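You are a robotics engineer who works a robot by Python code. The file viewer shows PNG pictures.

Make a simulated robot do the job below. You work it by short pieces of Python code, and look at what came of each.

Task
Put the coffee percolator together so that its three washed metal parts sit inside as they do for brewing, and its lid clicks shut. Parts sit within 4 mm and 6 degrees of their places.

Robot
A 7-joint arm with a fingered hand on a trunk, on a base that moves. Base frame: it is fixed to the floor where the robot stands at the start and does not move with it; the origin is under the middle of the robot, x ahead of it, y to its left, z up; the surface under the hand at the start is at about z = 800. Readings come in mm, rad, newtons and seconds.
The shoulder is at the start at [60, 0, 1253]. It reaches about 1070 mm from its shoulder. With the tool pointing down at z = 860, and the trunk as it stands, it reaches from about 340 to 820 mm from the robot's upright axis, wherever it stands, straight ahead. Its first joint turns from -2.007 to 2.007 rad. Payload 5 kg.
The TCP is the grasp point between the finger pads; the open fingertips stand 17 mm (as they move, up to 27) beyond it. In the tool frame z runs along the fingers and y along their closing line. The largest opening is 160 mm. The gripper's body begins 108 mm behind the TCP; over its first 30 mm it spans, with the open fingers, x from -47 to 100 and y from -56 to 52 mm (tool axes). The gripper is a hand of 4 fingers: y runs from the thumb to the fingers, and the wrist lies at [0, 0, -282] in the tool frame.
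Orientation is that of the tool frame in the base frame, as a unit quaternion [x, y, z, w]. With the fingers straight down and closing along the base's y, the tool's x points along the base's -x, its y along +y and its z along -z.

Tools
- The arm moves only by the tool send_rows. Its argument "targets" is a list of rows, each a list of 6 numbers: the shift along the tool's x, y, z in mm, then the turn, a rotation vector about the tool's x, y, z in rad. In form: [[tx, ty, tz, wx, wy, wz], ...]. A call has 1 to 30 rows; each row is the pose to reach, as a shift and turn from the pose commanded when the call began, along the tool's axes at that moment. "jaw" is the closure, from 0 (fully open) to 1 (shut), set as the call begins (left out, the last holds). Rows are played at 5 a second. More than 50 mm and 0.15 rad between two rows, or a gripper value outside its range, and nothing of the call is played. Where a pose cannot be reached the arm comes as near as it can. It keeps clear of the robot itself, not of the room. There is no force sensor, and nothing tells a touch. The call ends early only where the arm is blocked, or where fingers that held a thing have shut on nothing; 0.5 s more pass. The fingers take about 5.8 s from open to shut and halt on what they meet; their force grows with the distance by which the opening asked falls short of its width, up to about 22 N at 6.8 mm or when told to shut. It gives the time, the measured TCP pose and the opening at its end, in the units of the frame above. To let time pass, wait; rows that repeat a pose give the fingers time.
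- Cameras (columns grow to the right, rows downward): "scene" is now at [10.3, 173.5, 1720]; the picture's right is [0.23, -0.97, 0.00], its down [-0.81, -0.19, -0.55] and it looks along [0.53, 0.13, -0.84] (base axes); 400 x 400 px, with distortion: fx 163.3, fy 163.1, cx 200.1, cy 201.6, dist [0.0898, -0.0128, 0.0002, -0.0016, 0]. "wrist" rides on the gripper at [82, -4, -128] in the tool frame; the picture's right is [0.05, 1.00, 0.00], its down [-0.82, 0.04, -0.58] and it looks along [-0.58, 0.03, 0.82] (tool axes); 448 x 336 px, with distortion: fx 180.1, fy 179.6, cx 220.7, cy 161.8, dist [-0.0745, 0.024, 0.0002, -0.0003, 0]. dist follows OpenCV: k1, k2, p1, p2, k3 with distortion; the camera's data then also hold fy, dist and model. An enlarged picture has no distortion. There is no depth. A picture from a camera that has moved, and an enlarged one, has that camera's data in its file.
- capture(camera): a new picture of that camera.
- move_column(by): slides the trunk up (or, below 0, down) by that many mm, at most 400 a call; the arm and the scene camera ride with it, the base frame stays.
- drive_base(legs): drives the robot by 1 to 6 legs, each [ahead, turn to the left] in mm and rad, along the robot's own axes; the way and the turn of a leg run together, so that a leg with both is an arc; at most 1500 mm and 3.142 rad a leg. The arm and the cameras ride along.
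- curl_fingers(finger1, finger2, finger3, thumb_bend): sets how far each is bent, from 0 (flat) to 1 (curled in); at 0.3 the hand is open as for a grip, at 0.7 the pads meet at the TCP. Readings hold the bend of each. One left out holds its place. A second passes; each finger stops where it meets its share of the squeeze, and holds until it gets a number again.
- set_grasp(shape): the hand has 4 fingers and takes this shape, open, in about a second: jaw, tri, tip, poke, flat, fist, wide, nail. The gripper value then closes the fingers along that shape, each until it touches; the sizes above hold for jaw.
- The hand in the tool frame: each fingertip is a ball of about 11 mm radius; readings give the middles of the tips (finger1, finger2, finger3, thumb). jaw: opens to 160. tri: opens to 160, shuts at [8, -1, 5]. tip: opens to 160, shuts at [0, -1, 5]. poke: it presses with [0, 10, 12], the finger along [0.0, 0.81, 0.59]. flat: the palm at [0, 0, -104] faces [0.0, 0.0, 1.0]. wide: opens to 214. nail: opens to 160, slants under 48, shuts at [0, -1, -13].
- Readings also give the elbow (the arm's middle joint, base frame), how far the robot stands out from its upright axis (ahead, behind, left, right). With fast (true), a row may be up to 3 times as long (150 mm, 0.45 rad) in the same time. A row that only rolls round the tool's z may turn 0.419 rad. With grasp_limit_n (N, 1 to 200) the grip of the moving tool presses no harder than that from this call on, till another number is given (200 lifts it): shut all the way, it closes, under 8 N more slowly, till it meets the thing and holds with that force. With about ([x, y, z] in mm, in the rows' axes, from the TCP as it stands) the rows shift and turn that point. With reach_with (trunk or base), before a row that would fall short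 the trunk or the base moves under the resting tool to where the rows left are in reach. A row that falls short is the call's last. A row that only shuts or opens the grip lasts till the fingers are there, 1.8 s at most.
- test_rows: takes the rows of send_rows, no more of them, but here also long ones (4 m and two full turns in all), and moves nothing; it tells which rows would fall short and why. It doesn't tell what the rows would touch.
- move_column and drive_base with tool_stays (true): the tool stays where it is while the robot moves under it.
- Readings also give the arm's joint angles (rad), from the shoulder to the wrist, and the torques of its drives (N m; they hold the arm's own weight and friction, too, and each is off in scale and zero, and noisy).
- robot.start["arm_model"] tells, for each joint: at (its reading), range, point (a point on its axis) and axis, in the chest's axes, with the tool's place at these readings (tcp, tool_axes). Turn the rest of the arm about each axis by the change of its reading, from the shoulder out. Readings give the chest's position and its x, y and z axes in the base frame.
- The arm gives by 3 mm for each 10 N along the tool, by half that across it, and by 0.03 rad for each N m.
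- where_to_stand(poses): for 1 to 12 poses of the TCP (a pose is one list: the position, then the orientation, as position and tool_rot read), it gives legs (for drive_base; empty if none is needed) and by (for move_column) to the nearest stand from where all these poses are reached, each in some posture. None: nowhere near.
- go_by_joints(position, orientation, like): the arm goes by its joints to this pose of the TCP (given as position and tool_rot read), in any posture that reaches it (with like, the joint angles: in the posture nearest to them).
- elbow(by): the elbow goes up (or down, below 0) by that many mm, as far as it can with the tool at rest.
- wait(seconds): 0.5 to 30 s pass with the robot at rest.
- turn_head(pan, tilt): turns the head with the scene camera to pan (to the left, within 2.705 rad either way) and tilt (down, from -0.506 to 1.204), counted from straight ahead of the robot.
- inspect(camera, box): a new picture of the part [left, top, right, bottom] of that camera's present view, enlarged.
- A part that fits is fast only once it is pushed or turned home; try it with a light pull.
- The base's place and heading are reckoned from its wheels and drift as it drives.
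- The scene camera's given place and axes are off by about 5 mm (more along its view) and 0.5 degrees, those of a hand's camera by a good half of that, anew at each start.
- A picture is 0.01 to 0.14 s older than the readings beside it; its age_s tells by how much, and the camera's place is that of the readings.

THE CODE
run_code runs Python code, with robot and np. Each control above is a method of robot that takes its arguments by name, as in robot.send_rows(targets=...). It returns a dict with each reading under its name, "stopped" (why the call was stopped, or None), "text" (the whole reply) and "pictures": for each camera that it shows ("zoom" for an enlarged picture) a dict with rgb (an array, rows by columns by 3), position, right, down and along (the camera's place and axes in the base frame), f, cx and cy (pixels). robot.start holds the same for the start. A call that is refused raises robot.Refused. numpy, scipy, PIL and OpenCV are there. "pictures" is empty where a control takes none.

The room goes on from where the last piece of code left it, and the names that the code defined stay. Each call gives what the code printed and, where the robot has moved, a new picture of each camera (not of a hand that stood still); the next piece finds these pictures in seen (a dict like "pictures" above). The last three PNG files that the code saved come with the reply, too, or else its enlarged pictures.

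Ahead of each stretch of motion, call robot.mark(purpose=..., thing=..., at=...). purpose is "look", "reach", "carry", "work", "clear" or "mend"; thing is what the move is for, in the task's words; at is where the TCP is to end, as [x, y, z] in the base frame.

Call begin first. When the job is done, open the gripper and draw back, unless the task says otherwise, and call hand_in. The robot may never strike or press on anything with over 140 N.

Request:
begin()

```text
The code runs in /workdir/runs/start0.
t: 0.0
position: [498.9, 316.2, 1142.9]
tool_rot: [0.0, 1.0, 0.0, 0.0]
gripper_width: 159.9
shape: jaw
bend: [0.3, 0.3, 0.3, 0.3]
fingertips: [[30.4, 90.5, 6.9], [0.1, 90.3, 6.1], [-30.4, 89.5, 7.2], [0.0, -91.8, 3.7]]
joint angles: [-0.276, 0.419, 0.438, 1.726, -0.538, 1.222, -1.126]
joint torques: [0.3, -19.15, 1.84, -7.87, -0.15, -0.17, 0.16]
elbow: [238.5, 68.9, 1591.8]
trunk travel left (down, up): [-862.0, 128.0]
robot x, y, heading: [-0.8, 1.2, 0.004]
stands out: [560.0, 302.0, 418.0, 345.0]
chest position: [0.7, -0.2, 1253.2]
chest axes: [[1.0, 0.0, 0.0], [0.0, 1.0, -0.0002], [0.0, 0.0002, 1.0]]
head pan, tilt: [0.234, 0.99]
at 0 s; pictures: scene, wrist
```

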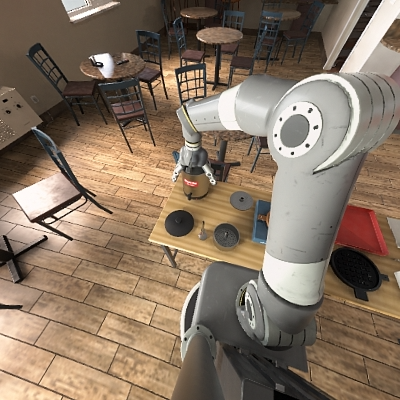

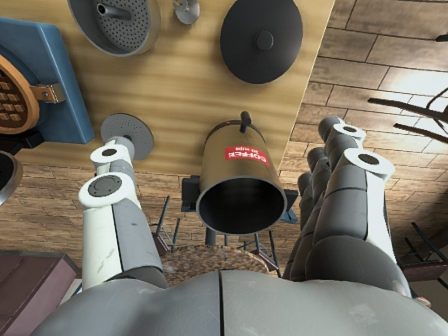

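```python
print(robot.start.keys())
for k,v in robot.start.items():
    if k not in('pictures','text'): print(k,v)
for c,p in robot.start['pictures'].items():
    print(c,{k:v for k,v in p.items() if k!='rgb'})
a=robot.inspect(camera='scene',box=[150,150,270,270])
b=robot.inspect(camera='wrist',box=[50,0,320,170])
c=robot.inspect(camera='wrist',box=[170,100,310,240])
for r in (a,b,c):
    print({k:(v if k!='rgb' else v.shape) for k,v in r['pictures']['zoom'].items()})
```

```text
dict_keys(['stopped', 'text', 't', 'position', 'tool_rot', 'gripper_width', 'shape', 'bend', 'fingertips', 'joint angles', 'joint torques', 'elbow', 'trunk travel left (down, up)', 'robot x, y, heading', 'stands out', 'chest position', 'chest axes', 'head pan, tilt', 'pictures', 'arm_model'])
stopped None
t 0.0
position [498.9, 316.2, 1142.9]
tool_rot [0.0, 1.0, 0.0, 0.0]
gripper_width 159.9
shape jaw
bend [0.3, 0.3, 0.3, 0.3]
fingertips [[30.4, 90.5, 6.9], [0.1, 90.3, 6.1], [-30.4, 89.5, 7.2], [0.0, -91.8, 3.7]]
joint angles [-0.276, 0.419, 0.438, 1.726, -0.538, 1.222, -1.126]
joint torques [0.3, -19.15, 1.84, -7.87, -0.15, -0.17, 0.16]
elbow [238.5, 68.9, 1591.8]
trunk travel left (down, up) [-862.0, 128.0]
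robot x, y, heading [-0.8, 1.2, 0.004]
stands out [560.0, 302.0, 418.0, 345.0]
chest position [0.7, -0.2, 1253.2]
chest axes [[1.0, 0.0, 0.0], [0.0, 1.0, -0.0002], [0.0, 0.0002, 1.0]]
head pan, tilt [0.234, 0.99]
arm_model {'at': [-0.27541, 0.41958, 0.43843, 1.72613, -0.53826, 1.22208, -1.12486], 'range': [[-1.95477, 1.95477], [-0.31416, 2.70526], [-2.56563, 2.56563], [0.03491, 2.56563], [-2.86234, 2.86234], [-2.86234, 2.86234], [-3.00197, 3.00197]], 'point': [[59.9, -0.2, -99.9], [59.9, -0.2, 0.1], [105.4, 12.6, 106.1], [238.5, 67.6, 338.8], [334.9, 152.4, 308.7], [498.3, 315.2, 173.5], [498.4, 315.2, 103.5]], 'axis': [[0.0, 0.0002, -1.0], [-0.272, 0.9623, 0.0001], [0.3919, 0.1106, 0.9133], [-0.6194, 0.7658, 0.173], [0.6115, 0.6087, -0.5055], [-0.3732, 0.7818, -0.4994], [0.0004, 0.0011, -1.0]], 'slides': [False, False, False, False, False, False, False], 'tcp': [498.4, 315.5, -108.2], 'tool_axes': [[-1.0, 0.0, -0.0004], [0.0, 1.0, 0.0011], [0.0004, 0.0011, -1.0]]}
scene {'position': array([  10.3,  173.5, 1720. ]), 'right': array([ 2.313e-01, -9.729e-01,  2.000e-04]), 'down': array([-0.8135, -0.1935, -0.5484]), 'along': array([ 0.5336,  0.1267, -0.8362]), 'f': 163.3, 'cx': 200.1, 'cy': 201.6, 'fy': 163.1, 'dist': array([ 0.0898, -0.0128,  0.0002, -0.0016,  0.    ]), 'model': 'radial', 'age_s': 0.025}
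wrist {'position': array([ 415.2,  311.1, 1271.8]), 'right': array([-0.0533,  0.9986,  0.0011]), 'down': array([0.8146, 0.0428, 0.5783]), 'along': array([ 0.5775,  0.0317, -0.8158]), 'f': 180.1, 'cx': 220.7, 'cy': 161.8, 'fy': 179.6, 'dist': array([-0.0745,  0.024 ,  0.0002, -0.0003,  0.    ]), 'model': 'radial', 'age_s': 0.042}
{'position': array([  10.3,  173.5, 1720. ]), 'right': array([ 2.313e-01, -9.729e-01,  2.000e-04]), 'down': array([-0.8135, -0.1935, -0.5484]), 'along': array([ 0.5336,  0.1267, -0.8362]), 'f': 550.3, 'cx': 167.3, 'cy': 172.6, 'age_s': 0.025, 'rgb': (400, 400, 3)}
{'position': array([ 415.2,  311.1, 1271.8]), 'right': array([-0.0533,  0.9986,  0.0011]), 'down': array([0.8146, 0.0428, 0.5783]), 'along': array([ 0.5775,  0.0317, -0.8158]), 'f': 282.3, 'cx': 282.9, 'cy': 291.3, 'age_s': 0.042, 'rgb': (333, 448, 3)}
{'position': array([ 415.2,  311.1, 1271.8]), 'right': array([-0.0533,  0.9986,  0.0011]), 'down': array([0.8146, 0.0428, 0.5783]), 'along': array([ 0.5775,  0.0317, -0.8158]), 'f': 415.0, 'cx': 177.3, 'cy': 146.5, 'age_s': 0.042, 'rgb': (333, 448, 3)}
at 0 s; pictures: 002_zoom.png, 003_zoom.png, 004_zoom.png
```

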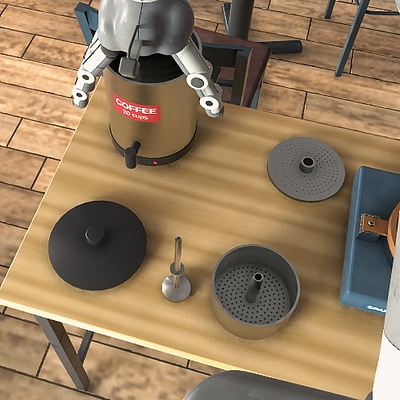

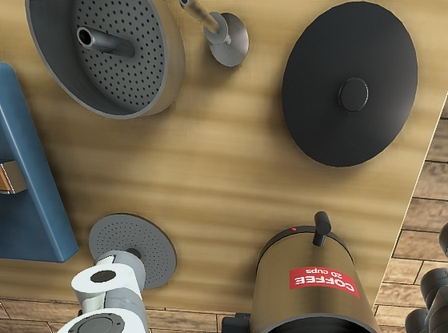

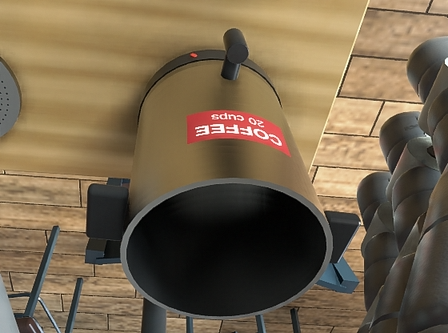

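```python
from PIL import Image
import cv2
from scipy.spatial.transform import Rotation as Rot
Z={}
def zoom(name,cam,box,scale=2):
    r=robot.inspect(camera=cam,box=box)
    p=r['pictures']['zoom']; Z[name]=p
    im=Image.fromarray(p['rgb']); im=im.resize((im.width*scale,im.height*scale),Image.LANCZOS); im.save(name+'.png')
    print(name,p['rgb'].shape,p['f'],p['cx'],p['cy'])
    return p
zoom('s_stem','scene',[178,198,245,265])
zoom('s_lid','scene',[150,190,217,257])
zoom('s_spr','scene',[205,170,272,237])
```

```text
s_stem (400, 400, 3) 978.2 132.2 22.9
s_lid (400, 400, 3) 981.5 298.4 69.8
s_spr (400, 400, 3) 977.2 -26.9 188.8
at 0 s; pictures: s_stem.png, s_lid.png, s_spr.png
```

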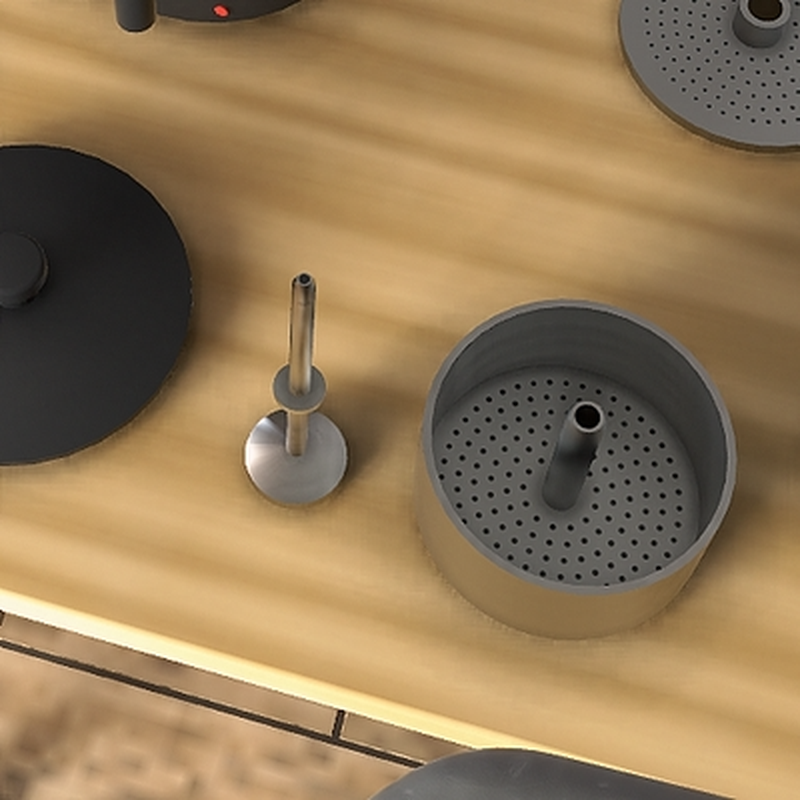

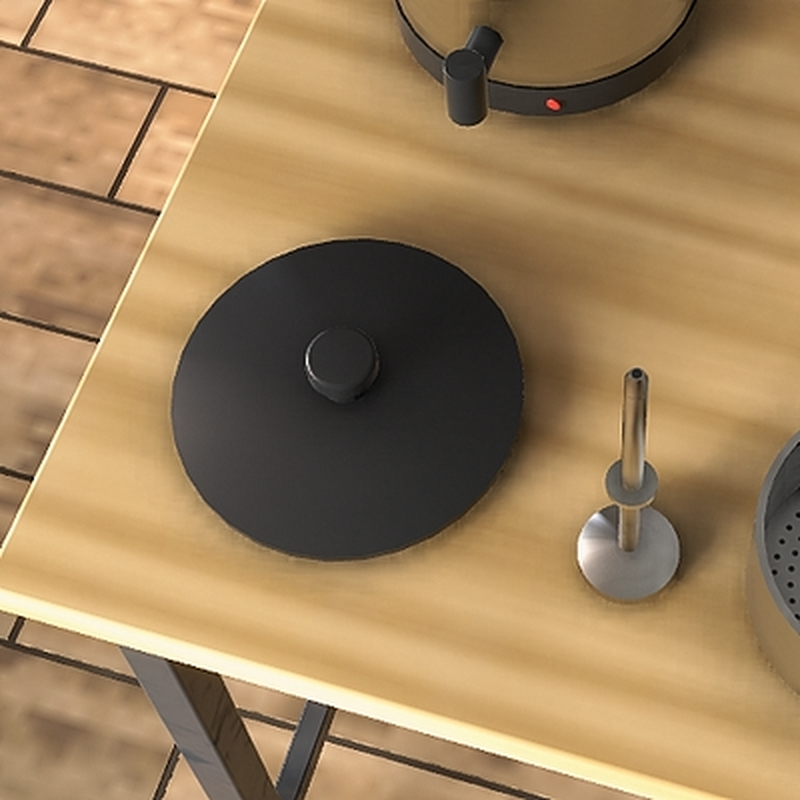

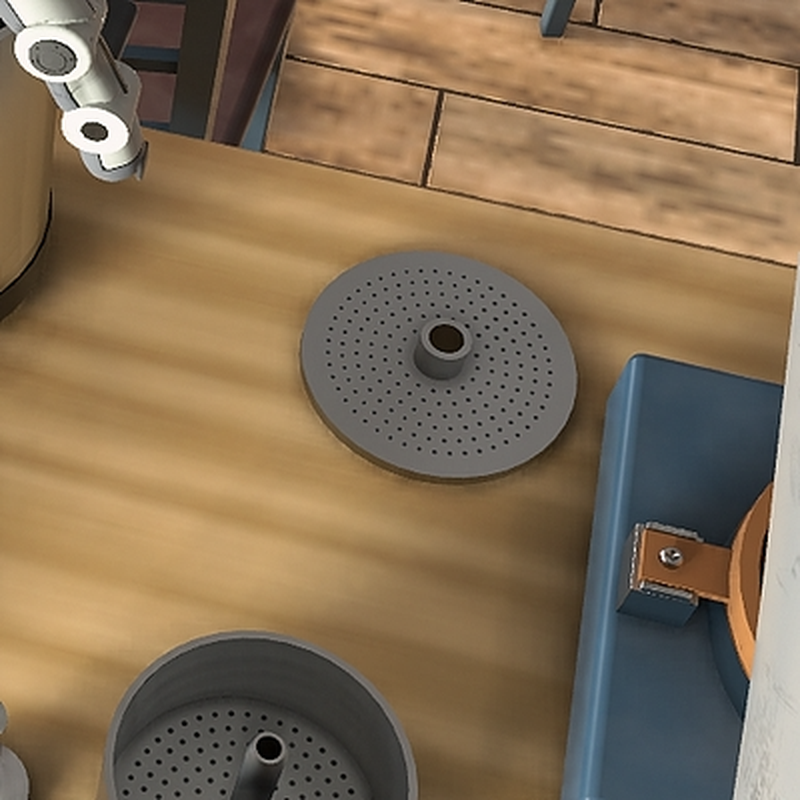

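```python
zoom('w_stem','wrist',[130,0,230,75])
zoom('w_bask','wrist',[65,0,165,75])
zoom('w_lid','wrist',[205,0,325,90])
```

```text
w_stem (333, 448, 3) 721.0 396.2 687.3
w_bask (333, 448, 3) 722.6 669.3 690.2
w_lid (333, 448, 3) 604.6 65.7 577.6
at 0 s; pictures: w_stem.png, w_bask.png, w_lid.png
```

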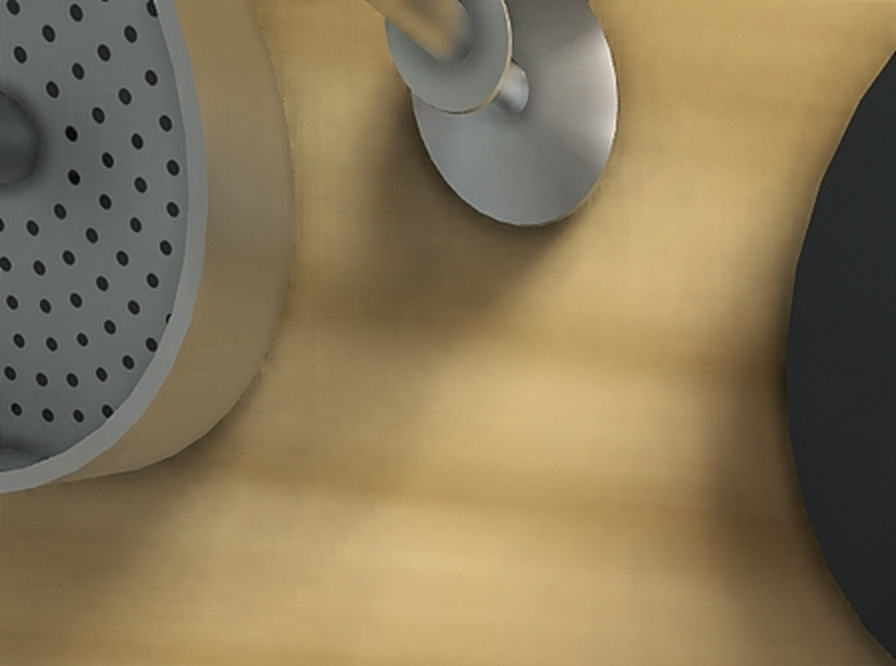

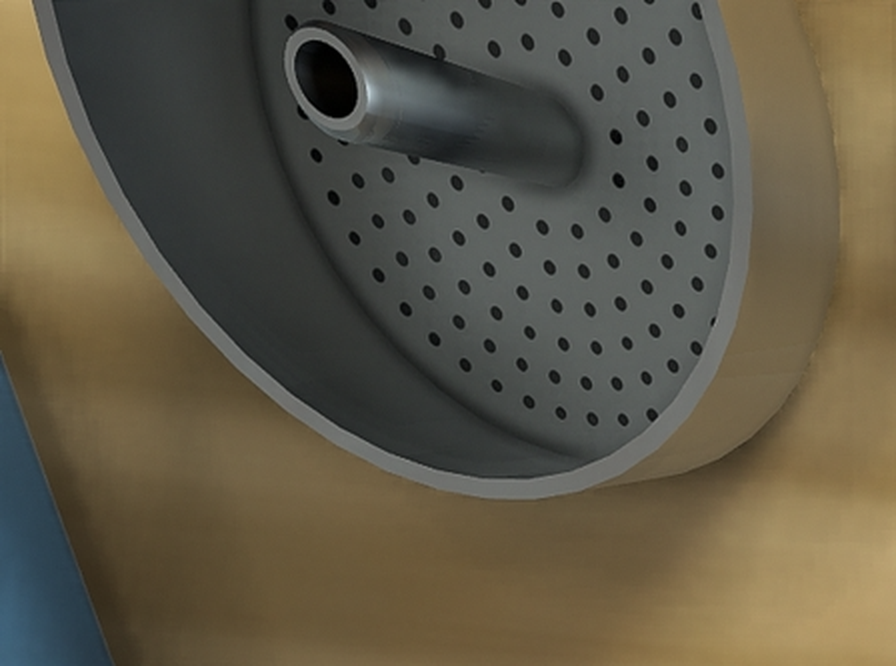

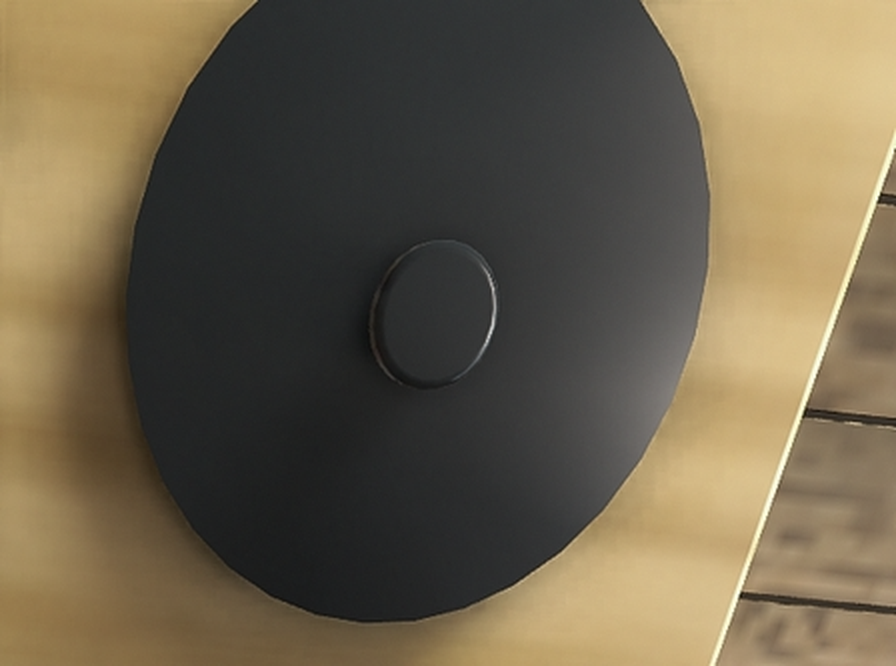

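```python
zoom('w_pot','wrist',[180,155,305,245])
zoom('w_spr','wrist',[80,100,180,175])
zoom('s_pot','scene',[162,143,229,210])
```

```text
w_pot (333, 448, 3) 628.6 144.6 28.5
w_spr (333, 448, 3) 759.1 620.1 273.9
s_pot (400, 400, 3) 978.2 226.9 348.5
at 0 s; pictures: w_pot.png, w_spr.png, s_pot.png
```

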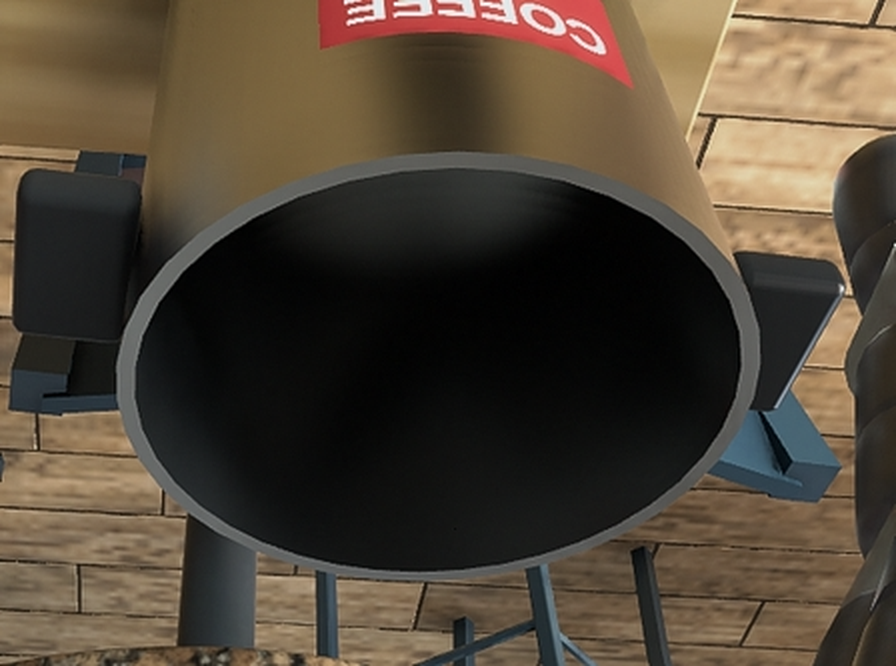

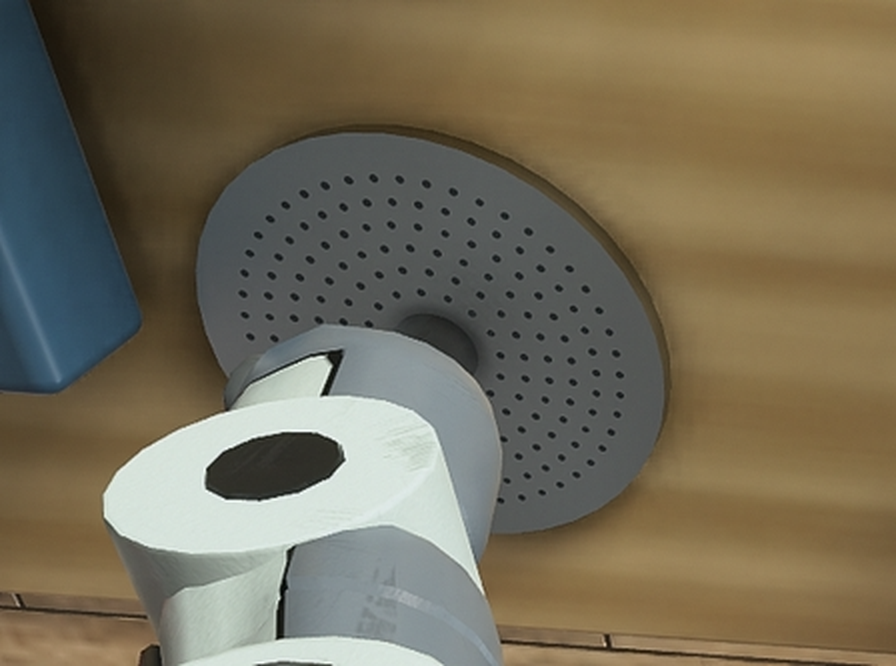

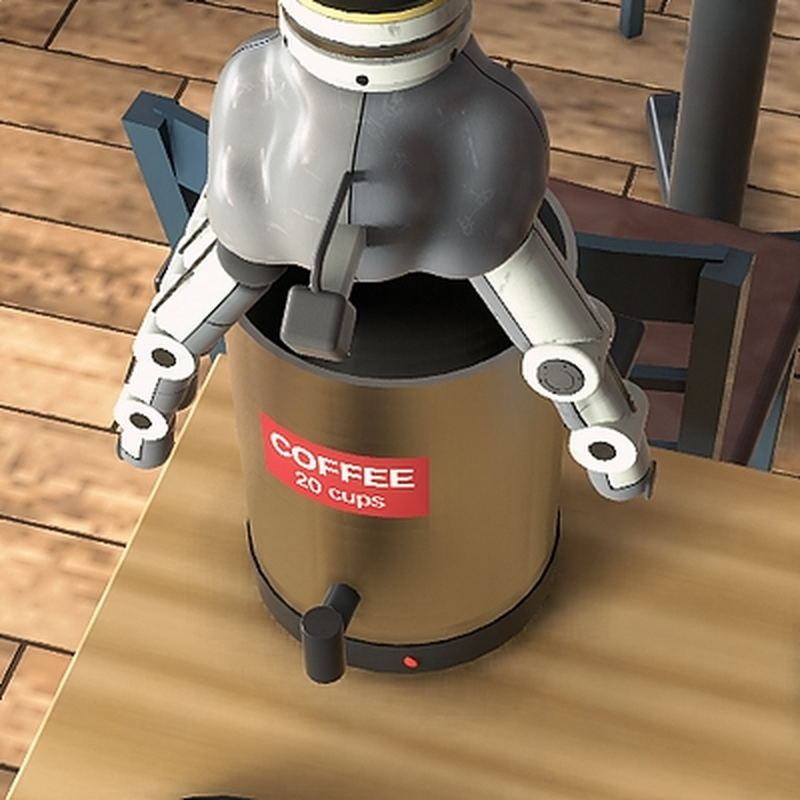

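```python
from scipy.optimize import least_squares
np.set_printoptions(precision=1,suppress=True,linewidth=150)
def ray(p,u,v,s=2):
    if isinstance(p,str): p=Z[p]
    u=(u+0.5)/s-0.5; v=(v+0.5)/s-0.5
    d=p['along']+p['right']*(u-p['cx'])/p['f']+p['down']*(v-p['cy'])/p['f']
    return np.array(p['position'],float),d/np.linalg.norm(d)
def proj(p,X,s=2):
    if isinstance(p,str): p=Z[p]
    d=np.asarray(X,float)-p['position']
    z=d@p['along']
    u=p['cx']+p['f']*(d@p['right'])/z; v=p['cy']+p['f']*(d@p['down'])/z
    return np.stack([(u+0.5)*s-0.5,(v+0.5)*s-0.5],-1)
def tri(*obs):
    A=np.zeros((3,3));b=np.zeros(3);rs=[ray(*o) for o in obs]
    for o,d in rs:
        M=np.eye(3)-np.outer(d,d);A+=M;b+=M@o
    X=np.linalg.solve(A,b)
    return X,[round(float(np.linalg.norm(np.cross(X-o,d))),1) for o,d in rs]
def onz(p,u,v,z):
    o,d=ray(p,u,v);return o+d*(z-o[2])/d[2]
def circ(p,pts,z):
    P=np.array([onz(p,u,v,z) for u,v in pts])[:,:2]
    r=least_squares(lambda x:np.linalg.norm(P-x[:2],axis=1)-x[2],[*P.mean(0),30])
    return r.x,round(float(np.std(r.fun)),2)
print('basket tube top',tri(('s_stem',587,415),('w_bask',326,79)))
print('knob top',tri(('s_lid',342,358),('w_lid',436,311)))
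print('stem foot centre',tri(('s_stem',296,447),('w_stem',505,86)))
print('stem collar',tri(('s_stem',299.5,386),('w_stem',447,32)))
Z['w_pot0']=c['pictures']['zoom']
print('led',tri(('s_lid',553,104),('w_pot0',194*2,55*2)))
print('spigot top',tri(('s_lid',465,65),('w_pot0',237*2,54*2)))
print('blue corner',tri(('s_spr',637,357),('w_spr',60,388)))
pot_w=[(118,380),(135,303),(200,228),(300,175),(450,152),(600,177),(700,233),(750,297),(760,360),(735,440),(650,522),(550,563),(420,581),(300,566),(200,523),(140,455)]
pot_s=[(250,340),(300,372),(350,385),(400,388),(450,383),(500,366),(577,250),(560,208)]
for z in (1020,1030,1040,1050,1060,1070): print(z,circ('w_pot',pot_w,z),circ('s_pot',pot_s,z))
```

```text
basket tube top (array([380.6, 110.8, 890.7]), [1.3, 1.3])
knob top (array([413.5, 399.7, 844.7]), [0.0, 0.0])
stem foot centre (array([366.2, 241. , 810.7]), [1.3, 1.3])
stem collar (array([366.6, 240.9, 883.8]), [0.8, 0.8])
led (array([608.6, 341.2, 810.1]), [0.1, 0.1])
spigot top (array([576. , 379.4, 880.1]), [0.2, 0.2])
blue corner (array([673.8, -54.7, 841.3]), [2.4, 2.4])
1020 (array([717.8, 371.8,  96.9]), 0.8) (array([709.3, 369.9,  90.7]), 0.61)
1030 (array([705.8, 369.4,  93.1]), 0.77) (array([699.3, 367.1,  89.4]), 0.61)
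1040 (array([693.8, 367. ,  89.2]), 0.74) (array([689.4, 364.3,  88.1]), 0.6)
1050 (array([681.8, 364.6,  85.4]), 0.7) (array([679.4, 361.5,  86.8]), 0.59)
1060 (array([669.7, 362.2,  81.5]), 0.67) (array([669.4, 358.7,  85.5]), 0.58)
1070 (array([657.7, 359.8,  77.7]), 0.64) (array([659.4, 355.9,  84.2]), 0.57)
at 0 s; pictures: none, as the robot has not moved
```

```python
lid_s=[(171,405),(190,327),(250,266),(360,238),(460,272),(510,330),(524,390),(505,468),(440,533),(335,560),(240,532),(186,470)]
lid_w=[(255,2),(190,90),(155,160),(127,300),(144,440),(192,530),(265,595),(380,623),(480,603),(560,553),(640,465),(690,350),(710,215),(698,120),(645,3)]
for z in (800,805,810,815,820,830): print('lid',z,circ('w_lid',lid_w,z),circ('s_lid',lid_s,z))
b_s=[(422,430),(445,360),(500,314),(565,299),(650,322),(715,385),(737,465),(715,535),(660,582),(595,595),(510,572),(445,510)]
b_w=[(33,3),(70,120),(125,228),(200,330),(300,420),(400,478),(510,499),(600,486),(680,432),(735,320),(752,200),(742,90),(718,3)]
for z in (870,875,880,885,890): print('bask',z,circ('w_bask',b_w,z),circ('s_stem',b_s,z))
sp_s=[(302,345),(322,293),(370,259),(425,250),(500,268),(555,315),(577,375),(557,432),(510,468),(455,477),(380,458),(322,405)]
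sp_w=[(197,270),(215,200),(280,148),(360,132),(450,148),(550,200),(625,275),(664,380),(648,460),(590,518),(520,533),(215,350)]
for z in (800,805,810,815): print('spr',z,circ('w_spr',sp_w,z),circ('s_spr',sp_s,z))
for z in (820,825,830,835): print('spr hub top',z,onz('s_spr',446,338,z), circ('s_spr',[(420,336),(446,316),(472,341),(447,360)],z), circ('s_spr',[(429,337),(446,324),(463,340),(447,353)],z))
for z in (970,980,990,1000,1010): print('stem top',z,onz('s_stem',303.5,279,z))
f_s=[(245,455),(260,490),(297,505),(335,488),(348,455),(335,423),(260,422)]
f_w=[(412,95),(430,160),(475,210),(527,225),(580,203),(612,150),(618,100),(608,40),(590,3)]
for z in (800,803,806): print('foot',z,circ('w_stem',f_w,z),circ('s_stem',f_s,z))
print('collar',circ('s_stem',[(273,386),(299,410),(326,388),(315,368),(284,368)],884),circ('w_stem',[(386,25),(405,80),(455,110),(497,88),(510,40),(503,3)],884))
print('tube',circ('w_bask',[(285,62),(313,27),(355,58),(367,100),(342,131),(300,105)],890),circ('w_bask',[(295,64),(315,39),(347,62),(357,97),(339,119),(307,98)],890))
print('stem w',np.linalg.norm(onz('s_stem',292,295,985)-onz('s_stem',316,295,985)))
print('knob',circ('w_lid',[(369,325),(395,262),(445,239),(485,258),(499,300),(478,360),(425,389),(385,370)],842),circ('s_lid',[(304,362),(342,325),(380,362),(342,396)],842))
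pb=[(397,15),(415,60),(490,107),(545,116),(620,101),(680,58),(698,10)]
print('pot base',circ('s_lid',pb,800))
```

```text
lid 800 (array([415.3, 401.9,  92.1]), 0.39) (array([416.6, 402.8,  91.6]), 1.35)
lid 805 (array([415.3, 401. ,  91.1]), 0.38) (array([414.4, 401.6,  91.1]), 1.35)
lid 810 (array([415.3, 400. ,  90.1]), 0.38) (array([412.1, 400.3,  90.6]), 1.34)
lid 815 (array([415.3, 399.1,  89.1]), 0.37) (array([409.9, 399.1,  90.1]), 1.33)
lid 820 (array([415.3, 398.1,  88.2]), 0.37) (array([407.7, 397.8,  89.6]), 1.33)
lid 830 (array([415.3, 396.2,  86.2]), 0.36) (array([403.3, 395.3,  88.6]), 1.31)
bask 870 (array([382.5, 113.6,  71.2]), 0.24) (array([375.4, 111.8,  71.6]), 0.35)
bask 875 (array([382.9, 116.1,  70.3]), 0.24) (array([373.3, 112.2,  71.2]), 0.35)
bask 880 (array([383.3, 118.5,  69.4]), 0.24) (array([371.1, 112.6,  70.8]), 0.35)
bask 885 (array([383.7, 121. ,  68.5]), 0.23) (array([369. , 112.9,  70.4]), 0.35)
bask 890 (array([384.1, 123.4,  67.7]), 0.23) (array([366.8, 113.3,  69.9]), 0.35)
spr 800 (array([679.7,  45.1,  77.9]), 0.52) (array([674.7,  44.4,  77.1]), 0.49)
spr 805 (array([676.9,  47.9,  77.1]), 0.51) (array([671.1,  45.1,  76.6]), 0.49)
spr 810 (array([674.1,  50.7,  76.2]), 0.51) (array([667.5,  45.8,  76.2]), 0.49)
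spr 815 (array([671.3,  53.6,  75.4]), 0.5) (array([663.9,  46.5,  75.8]), 0.48)
spr hub top 820 [675.2  44.9 820. ] (array([675.3,  44.9,  14.7]), 0.31) (array([674.9,  44.9,   9.6]), 0.24)
spr hub top 825 [671.5  45.6 825. ] (array([671.6,  45.6,  14.6]), 0.31) (array([671.2,  45.6,   9.6]), 0.23)
spr hub top 830 [667.8  46.3 830. ] (array([667.9,  46.3,  14.5]), 0.3) (array([667.5,  46.3,   9.5]), 0.23)
spr hub top 835 [664.1  47.  835. ] (array([664.2,  47.1,  14.4]), 0.3) (array([663.8,  47. ,   9.5]), 0.23)
stem top 970 [377.6 243.8 970. ]
stem top 980 [372.7 242.9 980. ]
stem top 990 [367.8 241.9 990. ]
stem top 1000 [ 362.9  241.  1000. ]
stem top 1010 [ 358.  240. 1010.]
foot 800 (array([366.8, 240.4,  25.6]), 0.18) (array([365.7, 241.7,  25.4]), 0.18)
foot 803 (array([367.1, 240.9,  25.4]), 0.18) (array([364.6, 241.5,  25.3]), 0.18)
foot 806 (array([367.4, 241.3,  25.2]), 0.18) (array([363.4, 241.2,  25.3]), 0.18)
collar (array([365.9, 241.5,  11.8]), 0.29) (array([366.7, 240.4,  12.2]), 0.1)
tube (array([381.4, 109.3,   7.6]), 0.09) (array([381.3, 109.4,   5.8]), 0.11)
stem w 9.953264631982561
knob (array([414.7, 399.9,  18.3]), 0.31) (array([413.6, 399.9,  19.4]), 0.4)
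pot base (array([694. , 365.9,  90.3]), 0.77)
at 0 s; pictures: none, as the robot has not moved
```

```python
R0=Rot.from_quat([0,1,0,0])
cmd={'p':np.array(robot.start['position'],float),'R':R0}
last={'r':robot.start}
def mkrows(way,R=None,step=35,n=None,smooth=0):
    # polyline through way (base frame), corners rounded, eased in and out
    P=np.array([cmd['p']]+[np.array(w,float) for w in way])
    seg=np.linalg.norm(np.diff(P,axis=0),axis=1); S=np.r_[0,np.cumsum(seg)]; L=max(S[-1],1e-6)
    R1=cmd['R'] if R is None else R
    rv=(cmd['R'].inv()*R1).as_rotvec()
    if n is None: n=int(max(2,np.ceil(L/step*1.3),np.ceil(np.linalg.norm(rv)/0.1*1.3)))
    t=np.arange(1,n+1)/n
    e=0.45*t+0.55*(1-np.cos(np.pi*t))/2
    f=lambda s:np.array([np.interp(s,S,P[:,i]) for i in range(3)]).T
    rows=[]
    for x in e:
        s=x*L; w=min(smooth,s,L-s)
        p=f(np.linspace(s-w,s+w,21)).mean(0)
        rows.append([float(a) for a in np.r_[cmd['R'].inv().apply(p-cmd['p']),rv*x]])
    return rows,P[-1],R1
def show(r):
    print('t',r['t'],'stopped',r['stopped'],'pos',r['position'],'cmd',cmd['p'],'rot err(deg)',np.round(np.degrees((Rot.from_quat(r['tool_rot'])*cmd['R'].inv()).as_rotvec()),2).tolist(),'w',r['gripper_width'])
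    print('  tips',r['fingertips'],'\n  q',r['joint angles'],'tau',r['joint torques'],'chest',r['chest position'])
def go(way,R=None,step=35,n=None,smooth=0,**kw):
    rows,p,R1=mkrows(way,R,step,n,smooth)
    r=robot.send_rows(targets=rows,**kw)
    cmd['p']=p;cmd['R']=R1;last['r']=r
    show(r)
    if r['stopped']: print(r['text'])
    return r
def test(way):
    rows=[[float(a) for a in np.r_[cmd['R'].inv().apply(np.array(w)-cmd['p']),0,0,0]] for w in way]
    print(robot.test_rows(targets=rows)['text'])
test([(366,241,1040),(366,241,970),(400,250,1200),(686,364,1260),(686,364,990),(686,364,1120),(381,110,1000),(381,110,865),(400,130,1100),(686,364,1160),(686,364,975),(686,364,1120),(674,46,1100),(674,46,825),(674,46,1100),(686,364,1120),(414,400,1100),(414,400,840),(414,400,1120),(686,364,1120)])
```

```text
Traceback (most recent call last):
  File "code7", line 34, in <module>
    test([(366,241,1040),(366,241,970),(400,250,1200),(686,364,1260),(686,364,990),(686,364,1120),(381,110,1000),(381,110,865),(400,130,1100),(686,364,1160),(686,364,975),(686,364,1120),(674,46,1100),(674,46,825),(674,46,1100),(686,364,1120),(414,400,1100),(414,400,840),(414,400,1120),(686,364,1120)])
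    ~~~~^^^^^^^^^^^^^^^^^^^^^^^^^^^^^^^^^^^^^^^^^^^^^^^^^^^^^^^^^^^^^^^^^^^^^^^^^^^^^^^^^^^^^^^^^^^^^^^^^^^^^^^^^^^^^^^^^^^^^^^^^^^^^^^^^^^^^^^^^^^^^^^^^^^^^^^^^^^^^^^^^^^^^^^^^^^^^^^^^^^^^^^^^^^^^^^^^^^^^^^^^^^^^^^^^^^^^^^^^^^^^^^^^^^^^^^^^^^^^^^^^^^^^^^^^^^^^^^^^^^^^^^^^^^^^^^^^^^^^^^^^^^^^^^^^^^^^^
  File "code7", line 33, in test
    print(robot.test_rows(targets=rows)['text'])
          ~~~~~~~~~~~~~~~^^^^^^^^^^^^^^
Refused: row 17 goes too far
at 0 s; pictures: scene, wrist
```

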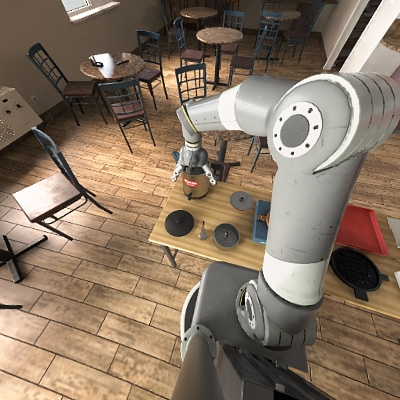

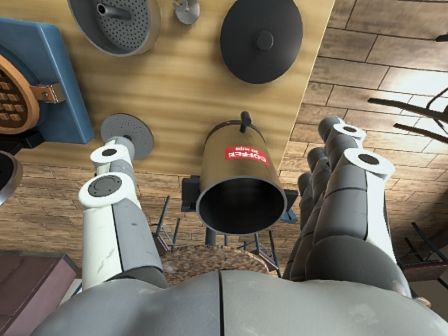

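```python
test([(366,241,1040),(366,241,970),(400,250,1200),(686,364,1260),(686,364,990),(686,364,1120),(381,110,1000),(381,110,865),(400,130,1100),(686,364,1160),(686,364,975)])
test([(686,364,1120),(674,46,1100),(674,46,825),(674,46,1100),(686,364,1120),(414,400,1100),(414,400,840),(414,400,1120),(686,364,1120)])
```

```text
every row is in reach
fingertips at the last pose, as now bent (base frame): [[656.0, 454.0, 970.0], [686.0, 454.0, 970.0], [716.0, 454.0, 970.0], [686.0, 272.0, 973.0]]
every row is in reach
fingertips at the last pose, as now bent (base frame): [[656.0, 453.0, 1115.0], [686.0, 453.0, 1115.0], [716.0, 453.0, 1115.0], [686.0, 271.0, 1118.0]]
at 0 s; pictures: scene, wrist
```

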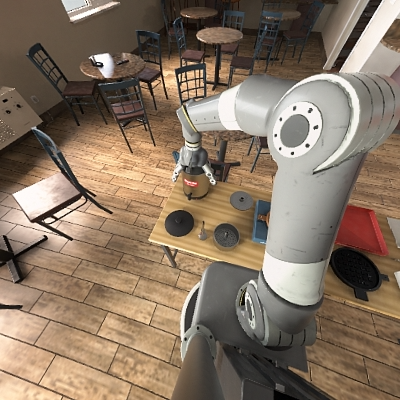

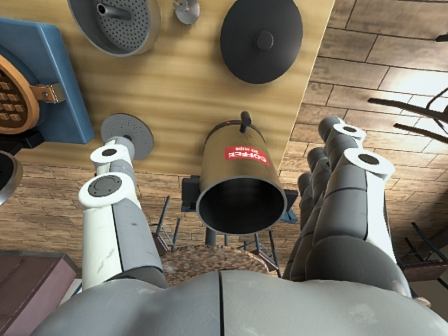

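```python
robot.mark(purpose='reach',thing='pump stem',at=[366.5,242,972])
r=go([(375,247,1070),(366.5,242,1030)],n=16,smooth=30,jaw=0.72)
```

```text
t 3.6 stopped None pos [367.0, 242.3, 1032.0] cmd [ 366.5  242.  1030. ] rot err(deg) [0.0, 0.0, 0.0] w 43.6
  tips [[29.2, 32.8, 6.8], [-0.1, 33.2, 6.6], [-29.9, 32.8, 6.6], [-0.7, -34.8, 2.8]] 
  q [-0.253, 0.283, 0.45, 2.288, -0.396, 0.705, -0.89] tau [-0.1, -13.12, 1.58, -6.43, -0.22, -0.31, 0.17] chest [0.4, -0.3, 1253.2]
at 4 s; pictures: scene, wrist
```

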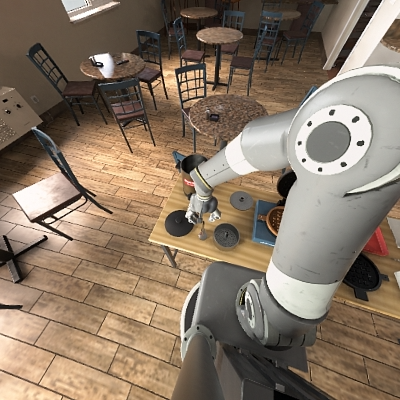

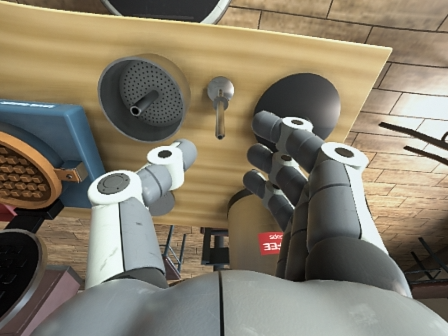

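```python
zoom('w2_stem','wrist',[170,70,270,145])
zoom('w2_bask','wrist',[80,50,205,145])
zoom('w2_f','wrist',[140,100,310,225])
print({k:v for k,v in Z['w2_f'].items() if k!='rgb'})
```

```text
w2_stem (333, 448, 3) 774.2 226.9 405.3
w2_bask (333, 448, 3) 590.2 493.0 388.1
w2_f (333, 448, 3) 463.1 212.1 164.5
{'position': array([ 283.1,  237.4, 1158.9]), 'right': array([-0.1,  1. ,  0. ]), 'down': array([0.8, 0. , 0.6]), 'along': array([ 0.6,  0. , -0.8]), 'f': 463.1, 'cx': 212.1, 'cy': 164.5, 'age_s': 0.045}
at 4 s; pictures: w2_stem.png, w2_bask.png, w2_f.png
```

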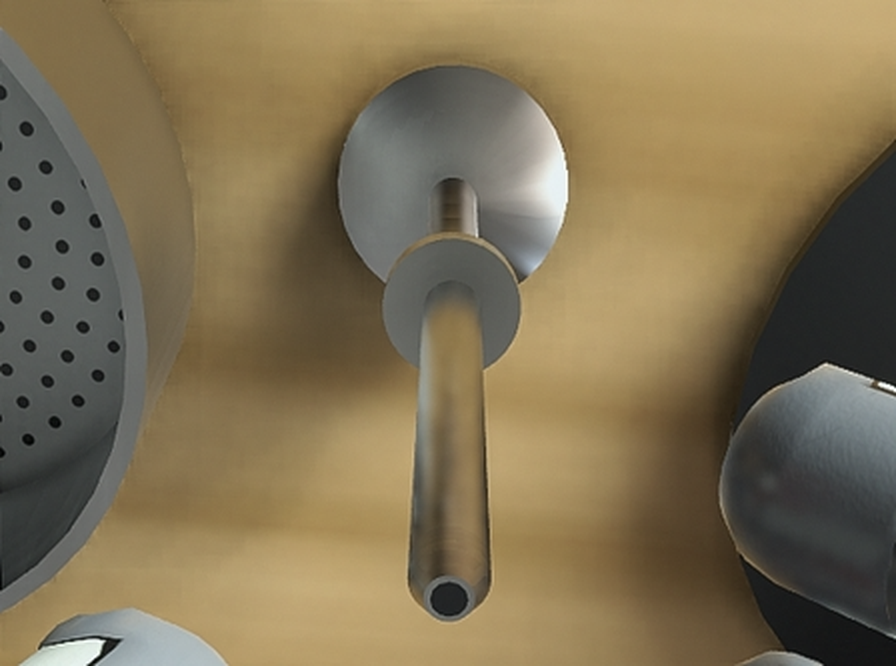

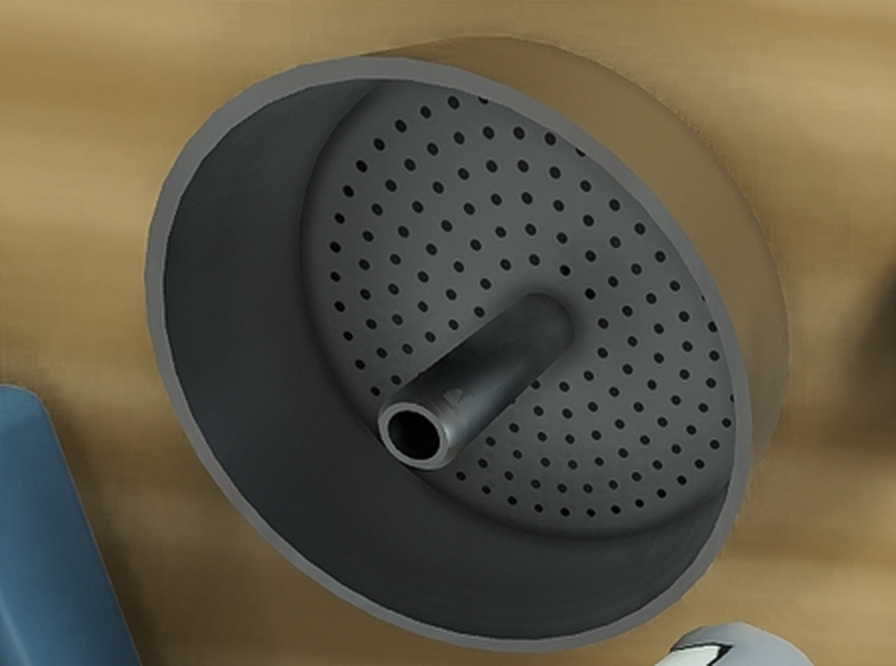

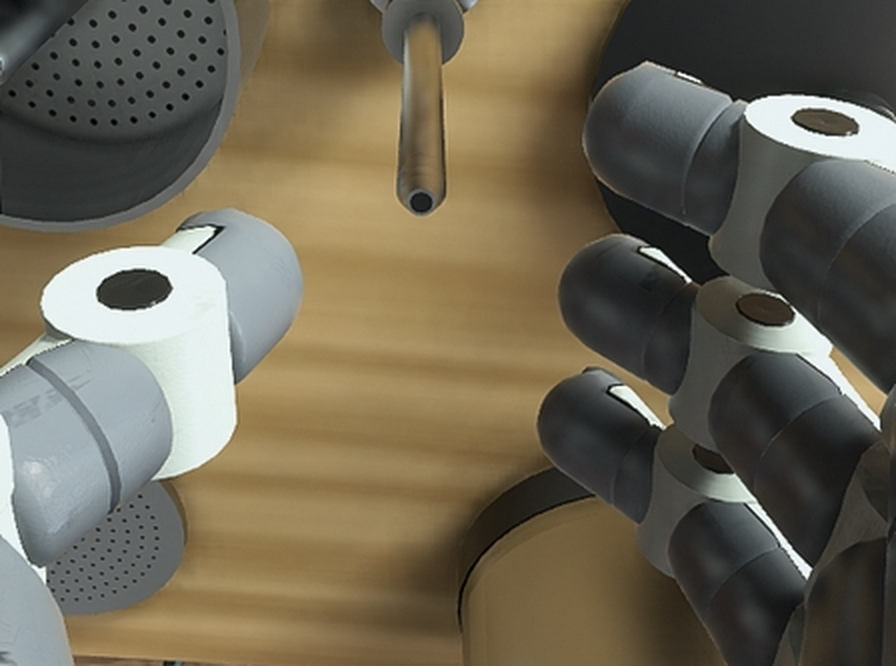

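```python
zoom('s2_hand','scene',[170,180,237,247])
zoom('s2_pot','scene',[162,143,229,210])
zoom('w2_lid','wrist',[240,65,360,155])
```

```text
s2_hand (400, 400, 3) 978.2 179.6 129.3
s2_pot (400, 400, 3) 978.2 226.9 348.5
w2_lid (333, 448, 3) 627.3 -65.5 356.4
at 4 s; pictures: s2_hand.png, s2_pot.png, w2_lid.png
```

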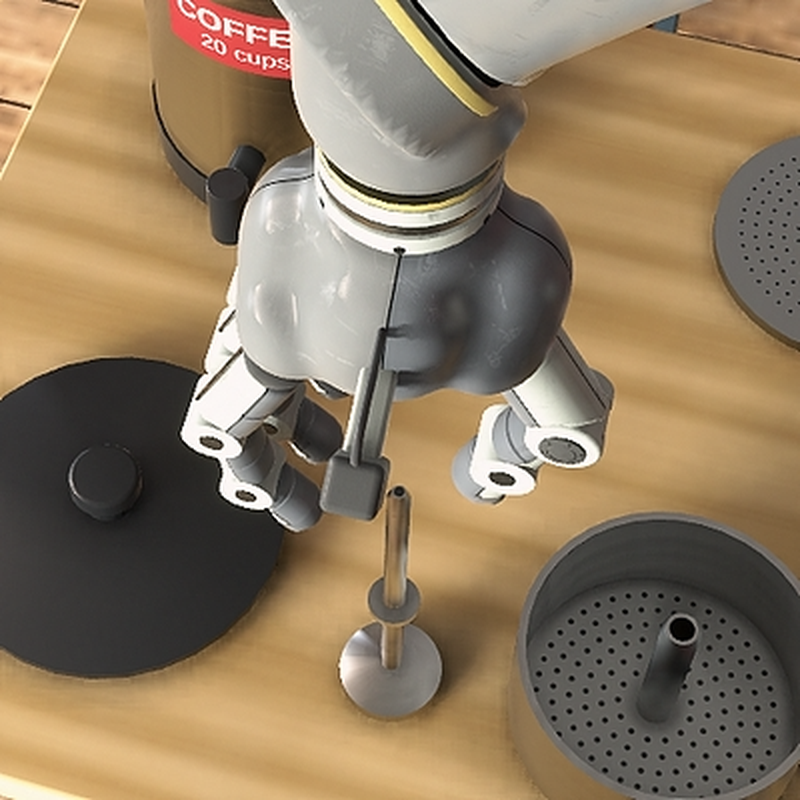

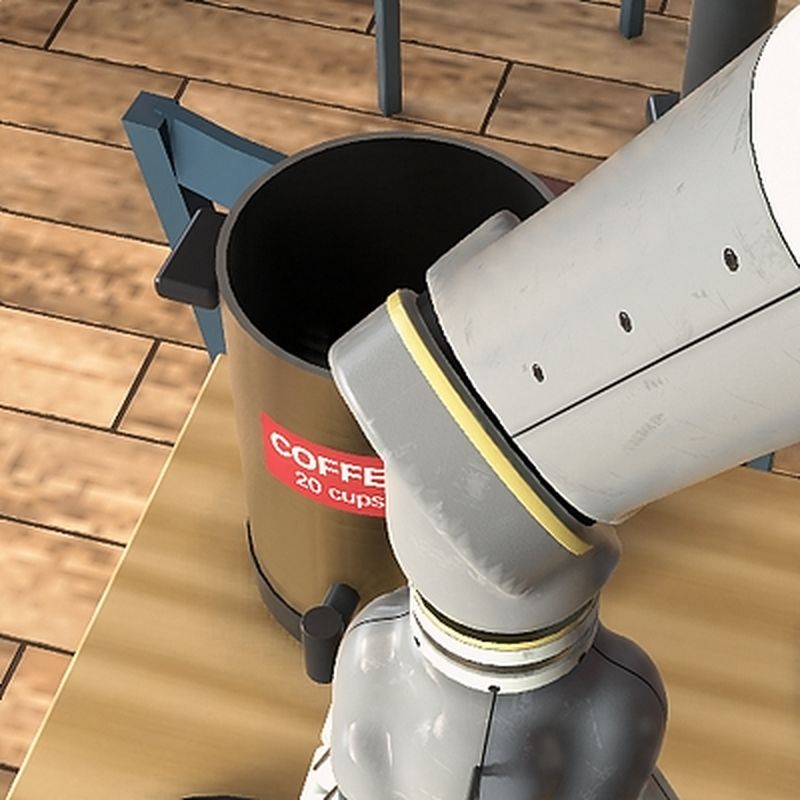

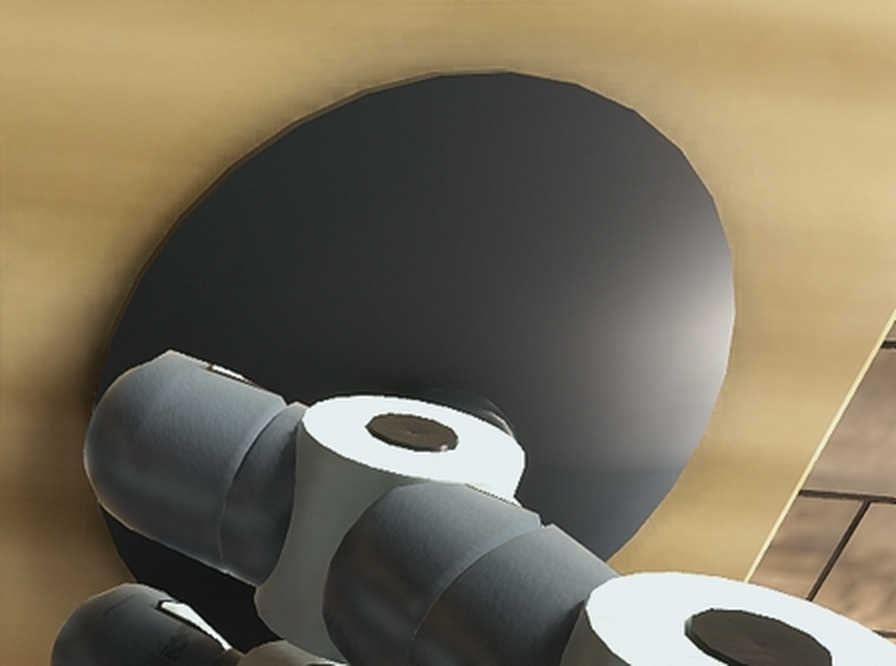

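```python
def rawray(p,u,v):
    K=np.array([[p['f'],0,p['cx']],[0,p['fy'],p['cy']],[0,0,1]])
    x,y=cv2.undistortPoints(np.array([[[u,v]]],float),K,np.array(p['dist']))[0,0]
    d=p['along']+x*p['right']+y*p['down'];return p['position'],d/np.linalg.norm(d)
def totool(X,r=None):
    r=r or last['r']; return Rot.from_quat(r['tool_rot']).inv().apply(np.array(X)-r['position'])
print('tip',tri(('w2_stem',449,598),('s_stem',303.5,279)))
print('collar',tri(('w2_stem',452,307),('w_stem',447,32)),tri(('w2_stem',452,307),('s_stem',299.5,386)))
print('foot',circ('w2_stem',[(338,185),(370,100),(455,65),(535,100),(568,185),(545,255),(365,262)],802))
for z in (880,884,888): print('collar',z,circ('w2_stem',[(383,307),(402,258),(452,238),(502,260),(521,308),(500,357),(403,355)],z),circ('w_stem',[(386,25),(405,80),(455,110),(497,88),(510,40),(503,3)],z))
for z in (985,990,995): print(z,onz('w2_stem',449,598,z))
print('stem dia',np.linalg.norm(onz('w2_stem',407,578,984)-onz('w2_stem',492,578,984)),np.linalg.norm(onz('w2_stem',425,598,990)-onz('w2_stem',473,598,990)))
print('tube top',tri(('w2_bask',414,434),('w_bask',326,79)),tri(('w2_bask',414,434),('s_stem',587,415)))
b_w2=[(145,290),(165,185),(215,115),(290,68),(390,57),(480,75),(560,115),(660,200),(725,305),(752,430),(735,520),(680,600),(600,643),(520,652),(420,631),(320,578),(230,490),(170,390)]
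for z in (858,862,866,870): print('bask',z,circ('w2_bask',b_w2,z),circ('w_bask',b_w,z),circ('s_stem',b_s,z))
print('bask bottom',circ('w2_bask',[(500,36),(600,62),(700,140),(765,240),(788,340)],800))
for n,o in dict(f1dip=(('s2_hand',245,495),('w2_f',826,122)),thdip=(('s2_hand',502,478),('w2_f',135,289)),f1pip=(('s2_hand',210,442),('w2_lid',760,643))).items():
    X,e=tri(*o);print(n,totool(X),e)
Rm=Rot.from_quat(r['tool_rot'])
for t in r['fingertips']: print(proj('w2_f',Rm.apply(t)+r['position']))
```

```text
tip (array([ 359.2,  240.5, 1009.9]), [1.1, 1.1])
collar (array([367.3, 241.1, 887.4]), [0.3, 0.3]) (array([371.7, 242.2, 871.6]), [0.6, 0.6])
foot (array([367.9, 241.6,  25.2]), 0.11)
collar 880 (array([369.7, 241.5,  12.4]), 0.07) (array([366.2, 239.7,  12.3]), 0.1)
collar 884 (array([368.5, 241.5,  12.2]), 0.07) (array([366.7, 240.4,  12.2]), 0.1)
collar 888 (array([367.2, 241.4,  12. ]), 0.07) (array([367.2, 241.1,  12. ]), 0.1)
985 [373.2 241.4 985. ]
990 [370.6 241.3 990. ]
995 [368.  241.2 995. ]
stem dia 10.625737932368828 5.842768696041579
tube top (array([381.5, 111.2, 893.2]), [0.2, 0.2]) (array([380.3, 111.6, 892.4]), [1.4, 1.4])
bask 858 (array([383.9, 109.1,  73.6]), 0.51) (array([381.5, 107.7,  73.3]), 0.25) (array([380.6, 111. ,  72.6]), 0.36)
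bask 862 (array([382.5, 110.8,  72.7]), 0.51) (array([381.8, 109.7,  72.6]), 0.25) (array([378.9, 111.3,  72.3]), 0.36)
bask 866 (array([381.2, 112.5,  71.7]), 0.5) (array([382.2, 111.7,  71.9]), 0.24) (array([377.2, 111.5,  72. ]), 0.36)
bask 870 (array([379.8, 114.2,  70.7]), 0.49) (array([382.5, 113.6,  71.2]), 0.24) (array([375.4, 111.8,  71.6]), 0.35)
bask bottom (array([381.3, 111.6,  72.3]), 0.22)
f1dip [37.2 52.6 -6.3] [0.7, 0.7]
thdip [ 11.4 -42.8 -15.4] [1.1, 1.1]
f1pip [ 38.9  63.1 -48.3] [0.7, 0.7]
[651.9 127.1]
[621.5 288.8]
[592.2 420.8]
[218.5 286.9]
at 4 s; pictures: none, as the robot has not moved
```

```python
def overlay(name,curves=(),pts=(),out=None,gain=None,s=2):
    p=Z[name]; im=p['rgb']
    if gain: im=(255*(im/255.)**gain).astype(np.uint8)
    im=cv2.resize(im,None,fx=s,fy=s,interpolation=cv2.INTER_CUBIC).copy()
    cols=[(255,0,0),(0,255,0),(0,200,255),(255,0,255),(255,255,0)]
    for i,C in enumerate(curves):
        for u,v in proj(p,C,s): cv2.circle(im,(int(round(u)),int(round(v))),1,cols[i%5],-1)
    for X in pts:
        u,v=proj(p,X,s); cv2.drawMarker(im,(int(round(u)),int(round(v))),(255,0,0),cv2.MARKER_CROSS,12,1)
    Image.fromarray(im).save((out or name+'_o')+'.png')
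def ring(c,R,n=90,ax=(0,0,1)):
    ax=np.array(ax,float);ax/=np.linalg.norm(ax)
    a=np.cross(ax,[0,1,0.01]);a/=np.linalg.norm(a);b=np.cross(ax,a)
    t=np.linspace(0,2*np.pi,n,endpoint=False)[:,None]
    return np.array(c)+R*(a*np.cos(t)+b*np.sin(t))
def tips(r=None):
    r=r or last['r'];return Rot.from_quat(r['tool_rot']).apply(np.array(r['fingertips']))+r['position']
zoom('w2_th','wrist',[80,125,205,220])
for nm in ('w2_f','s2_hand'):
    overlay(nm,[ring(t,11,40,t-Z[nm]['position']) for t in tips()],tips())
```

```text
w2_th (333, 448, 3) 602.5 496.0 128.8
at 4 s; pictures: w2_th.png, w2_f_o.png, s2_hand_o.png
```

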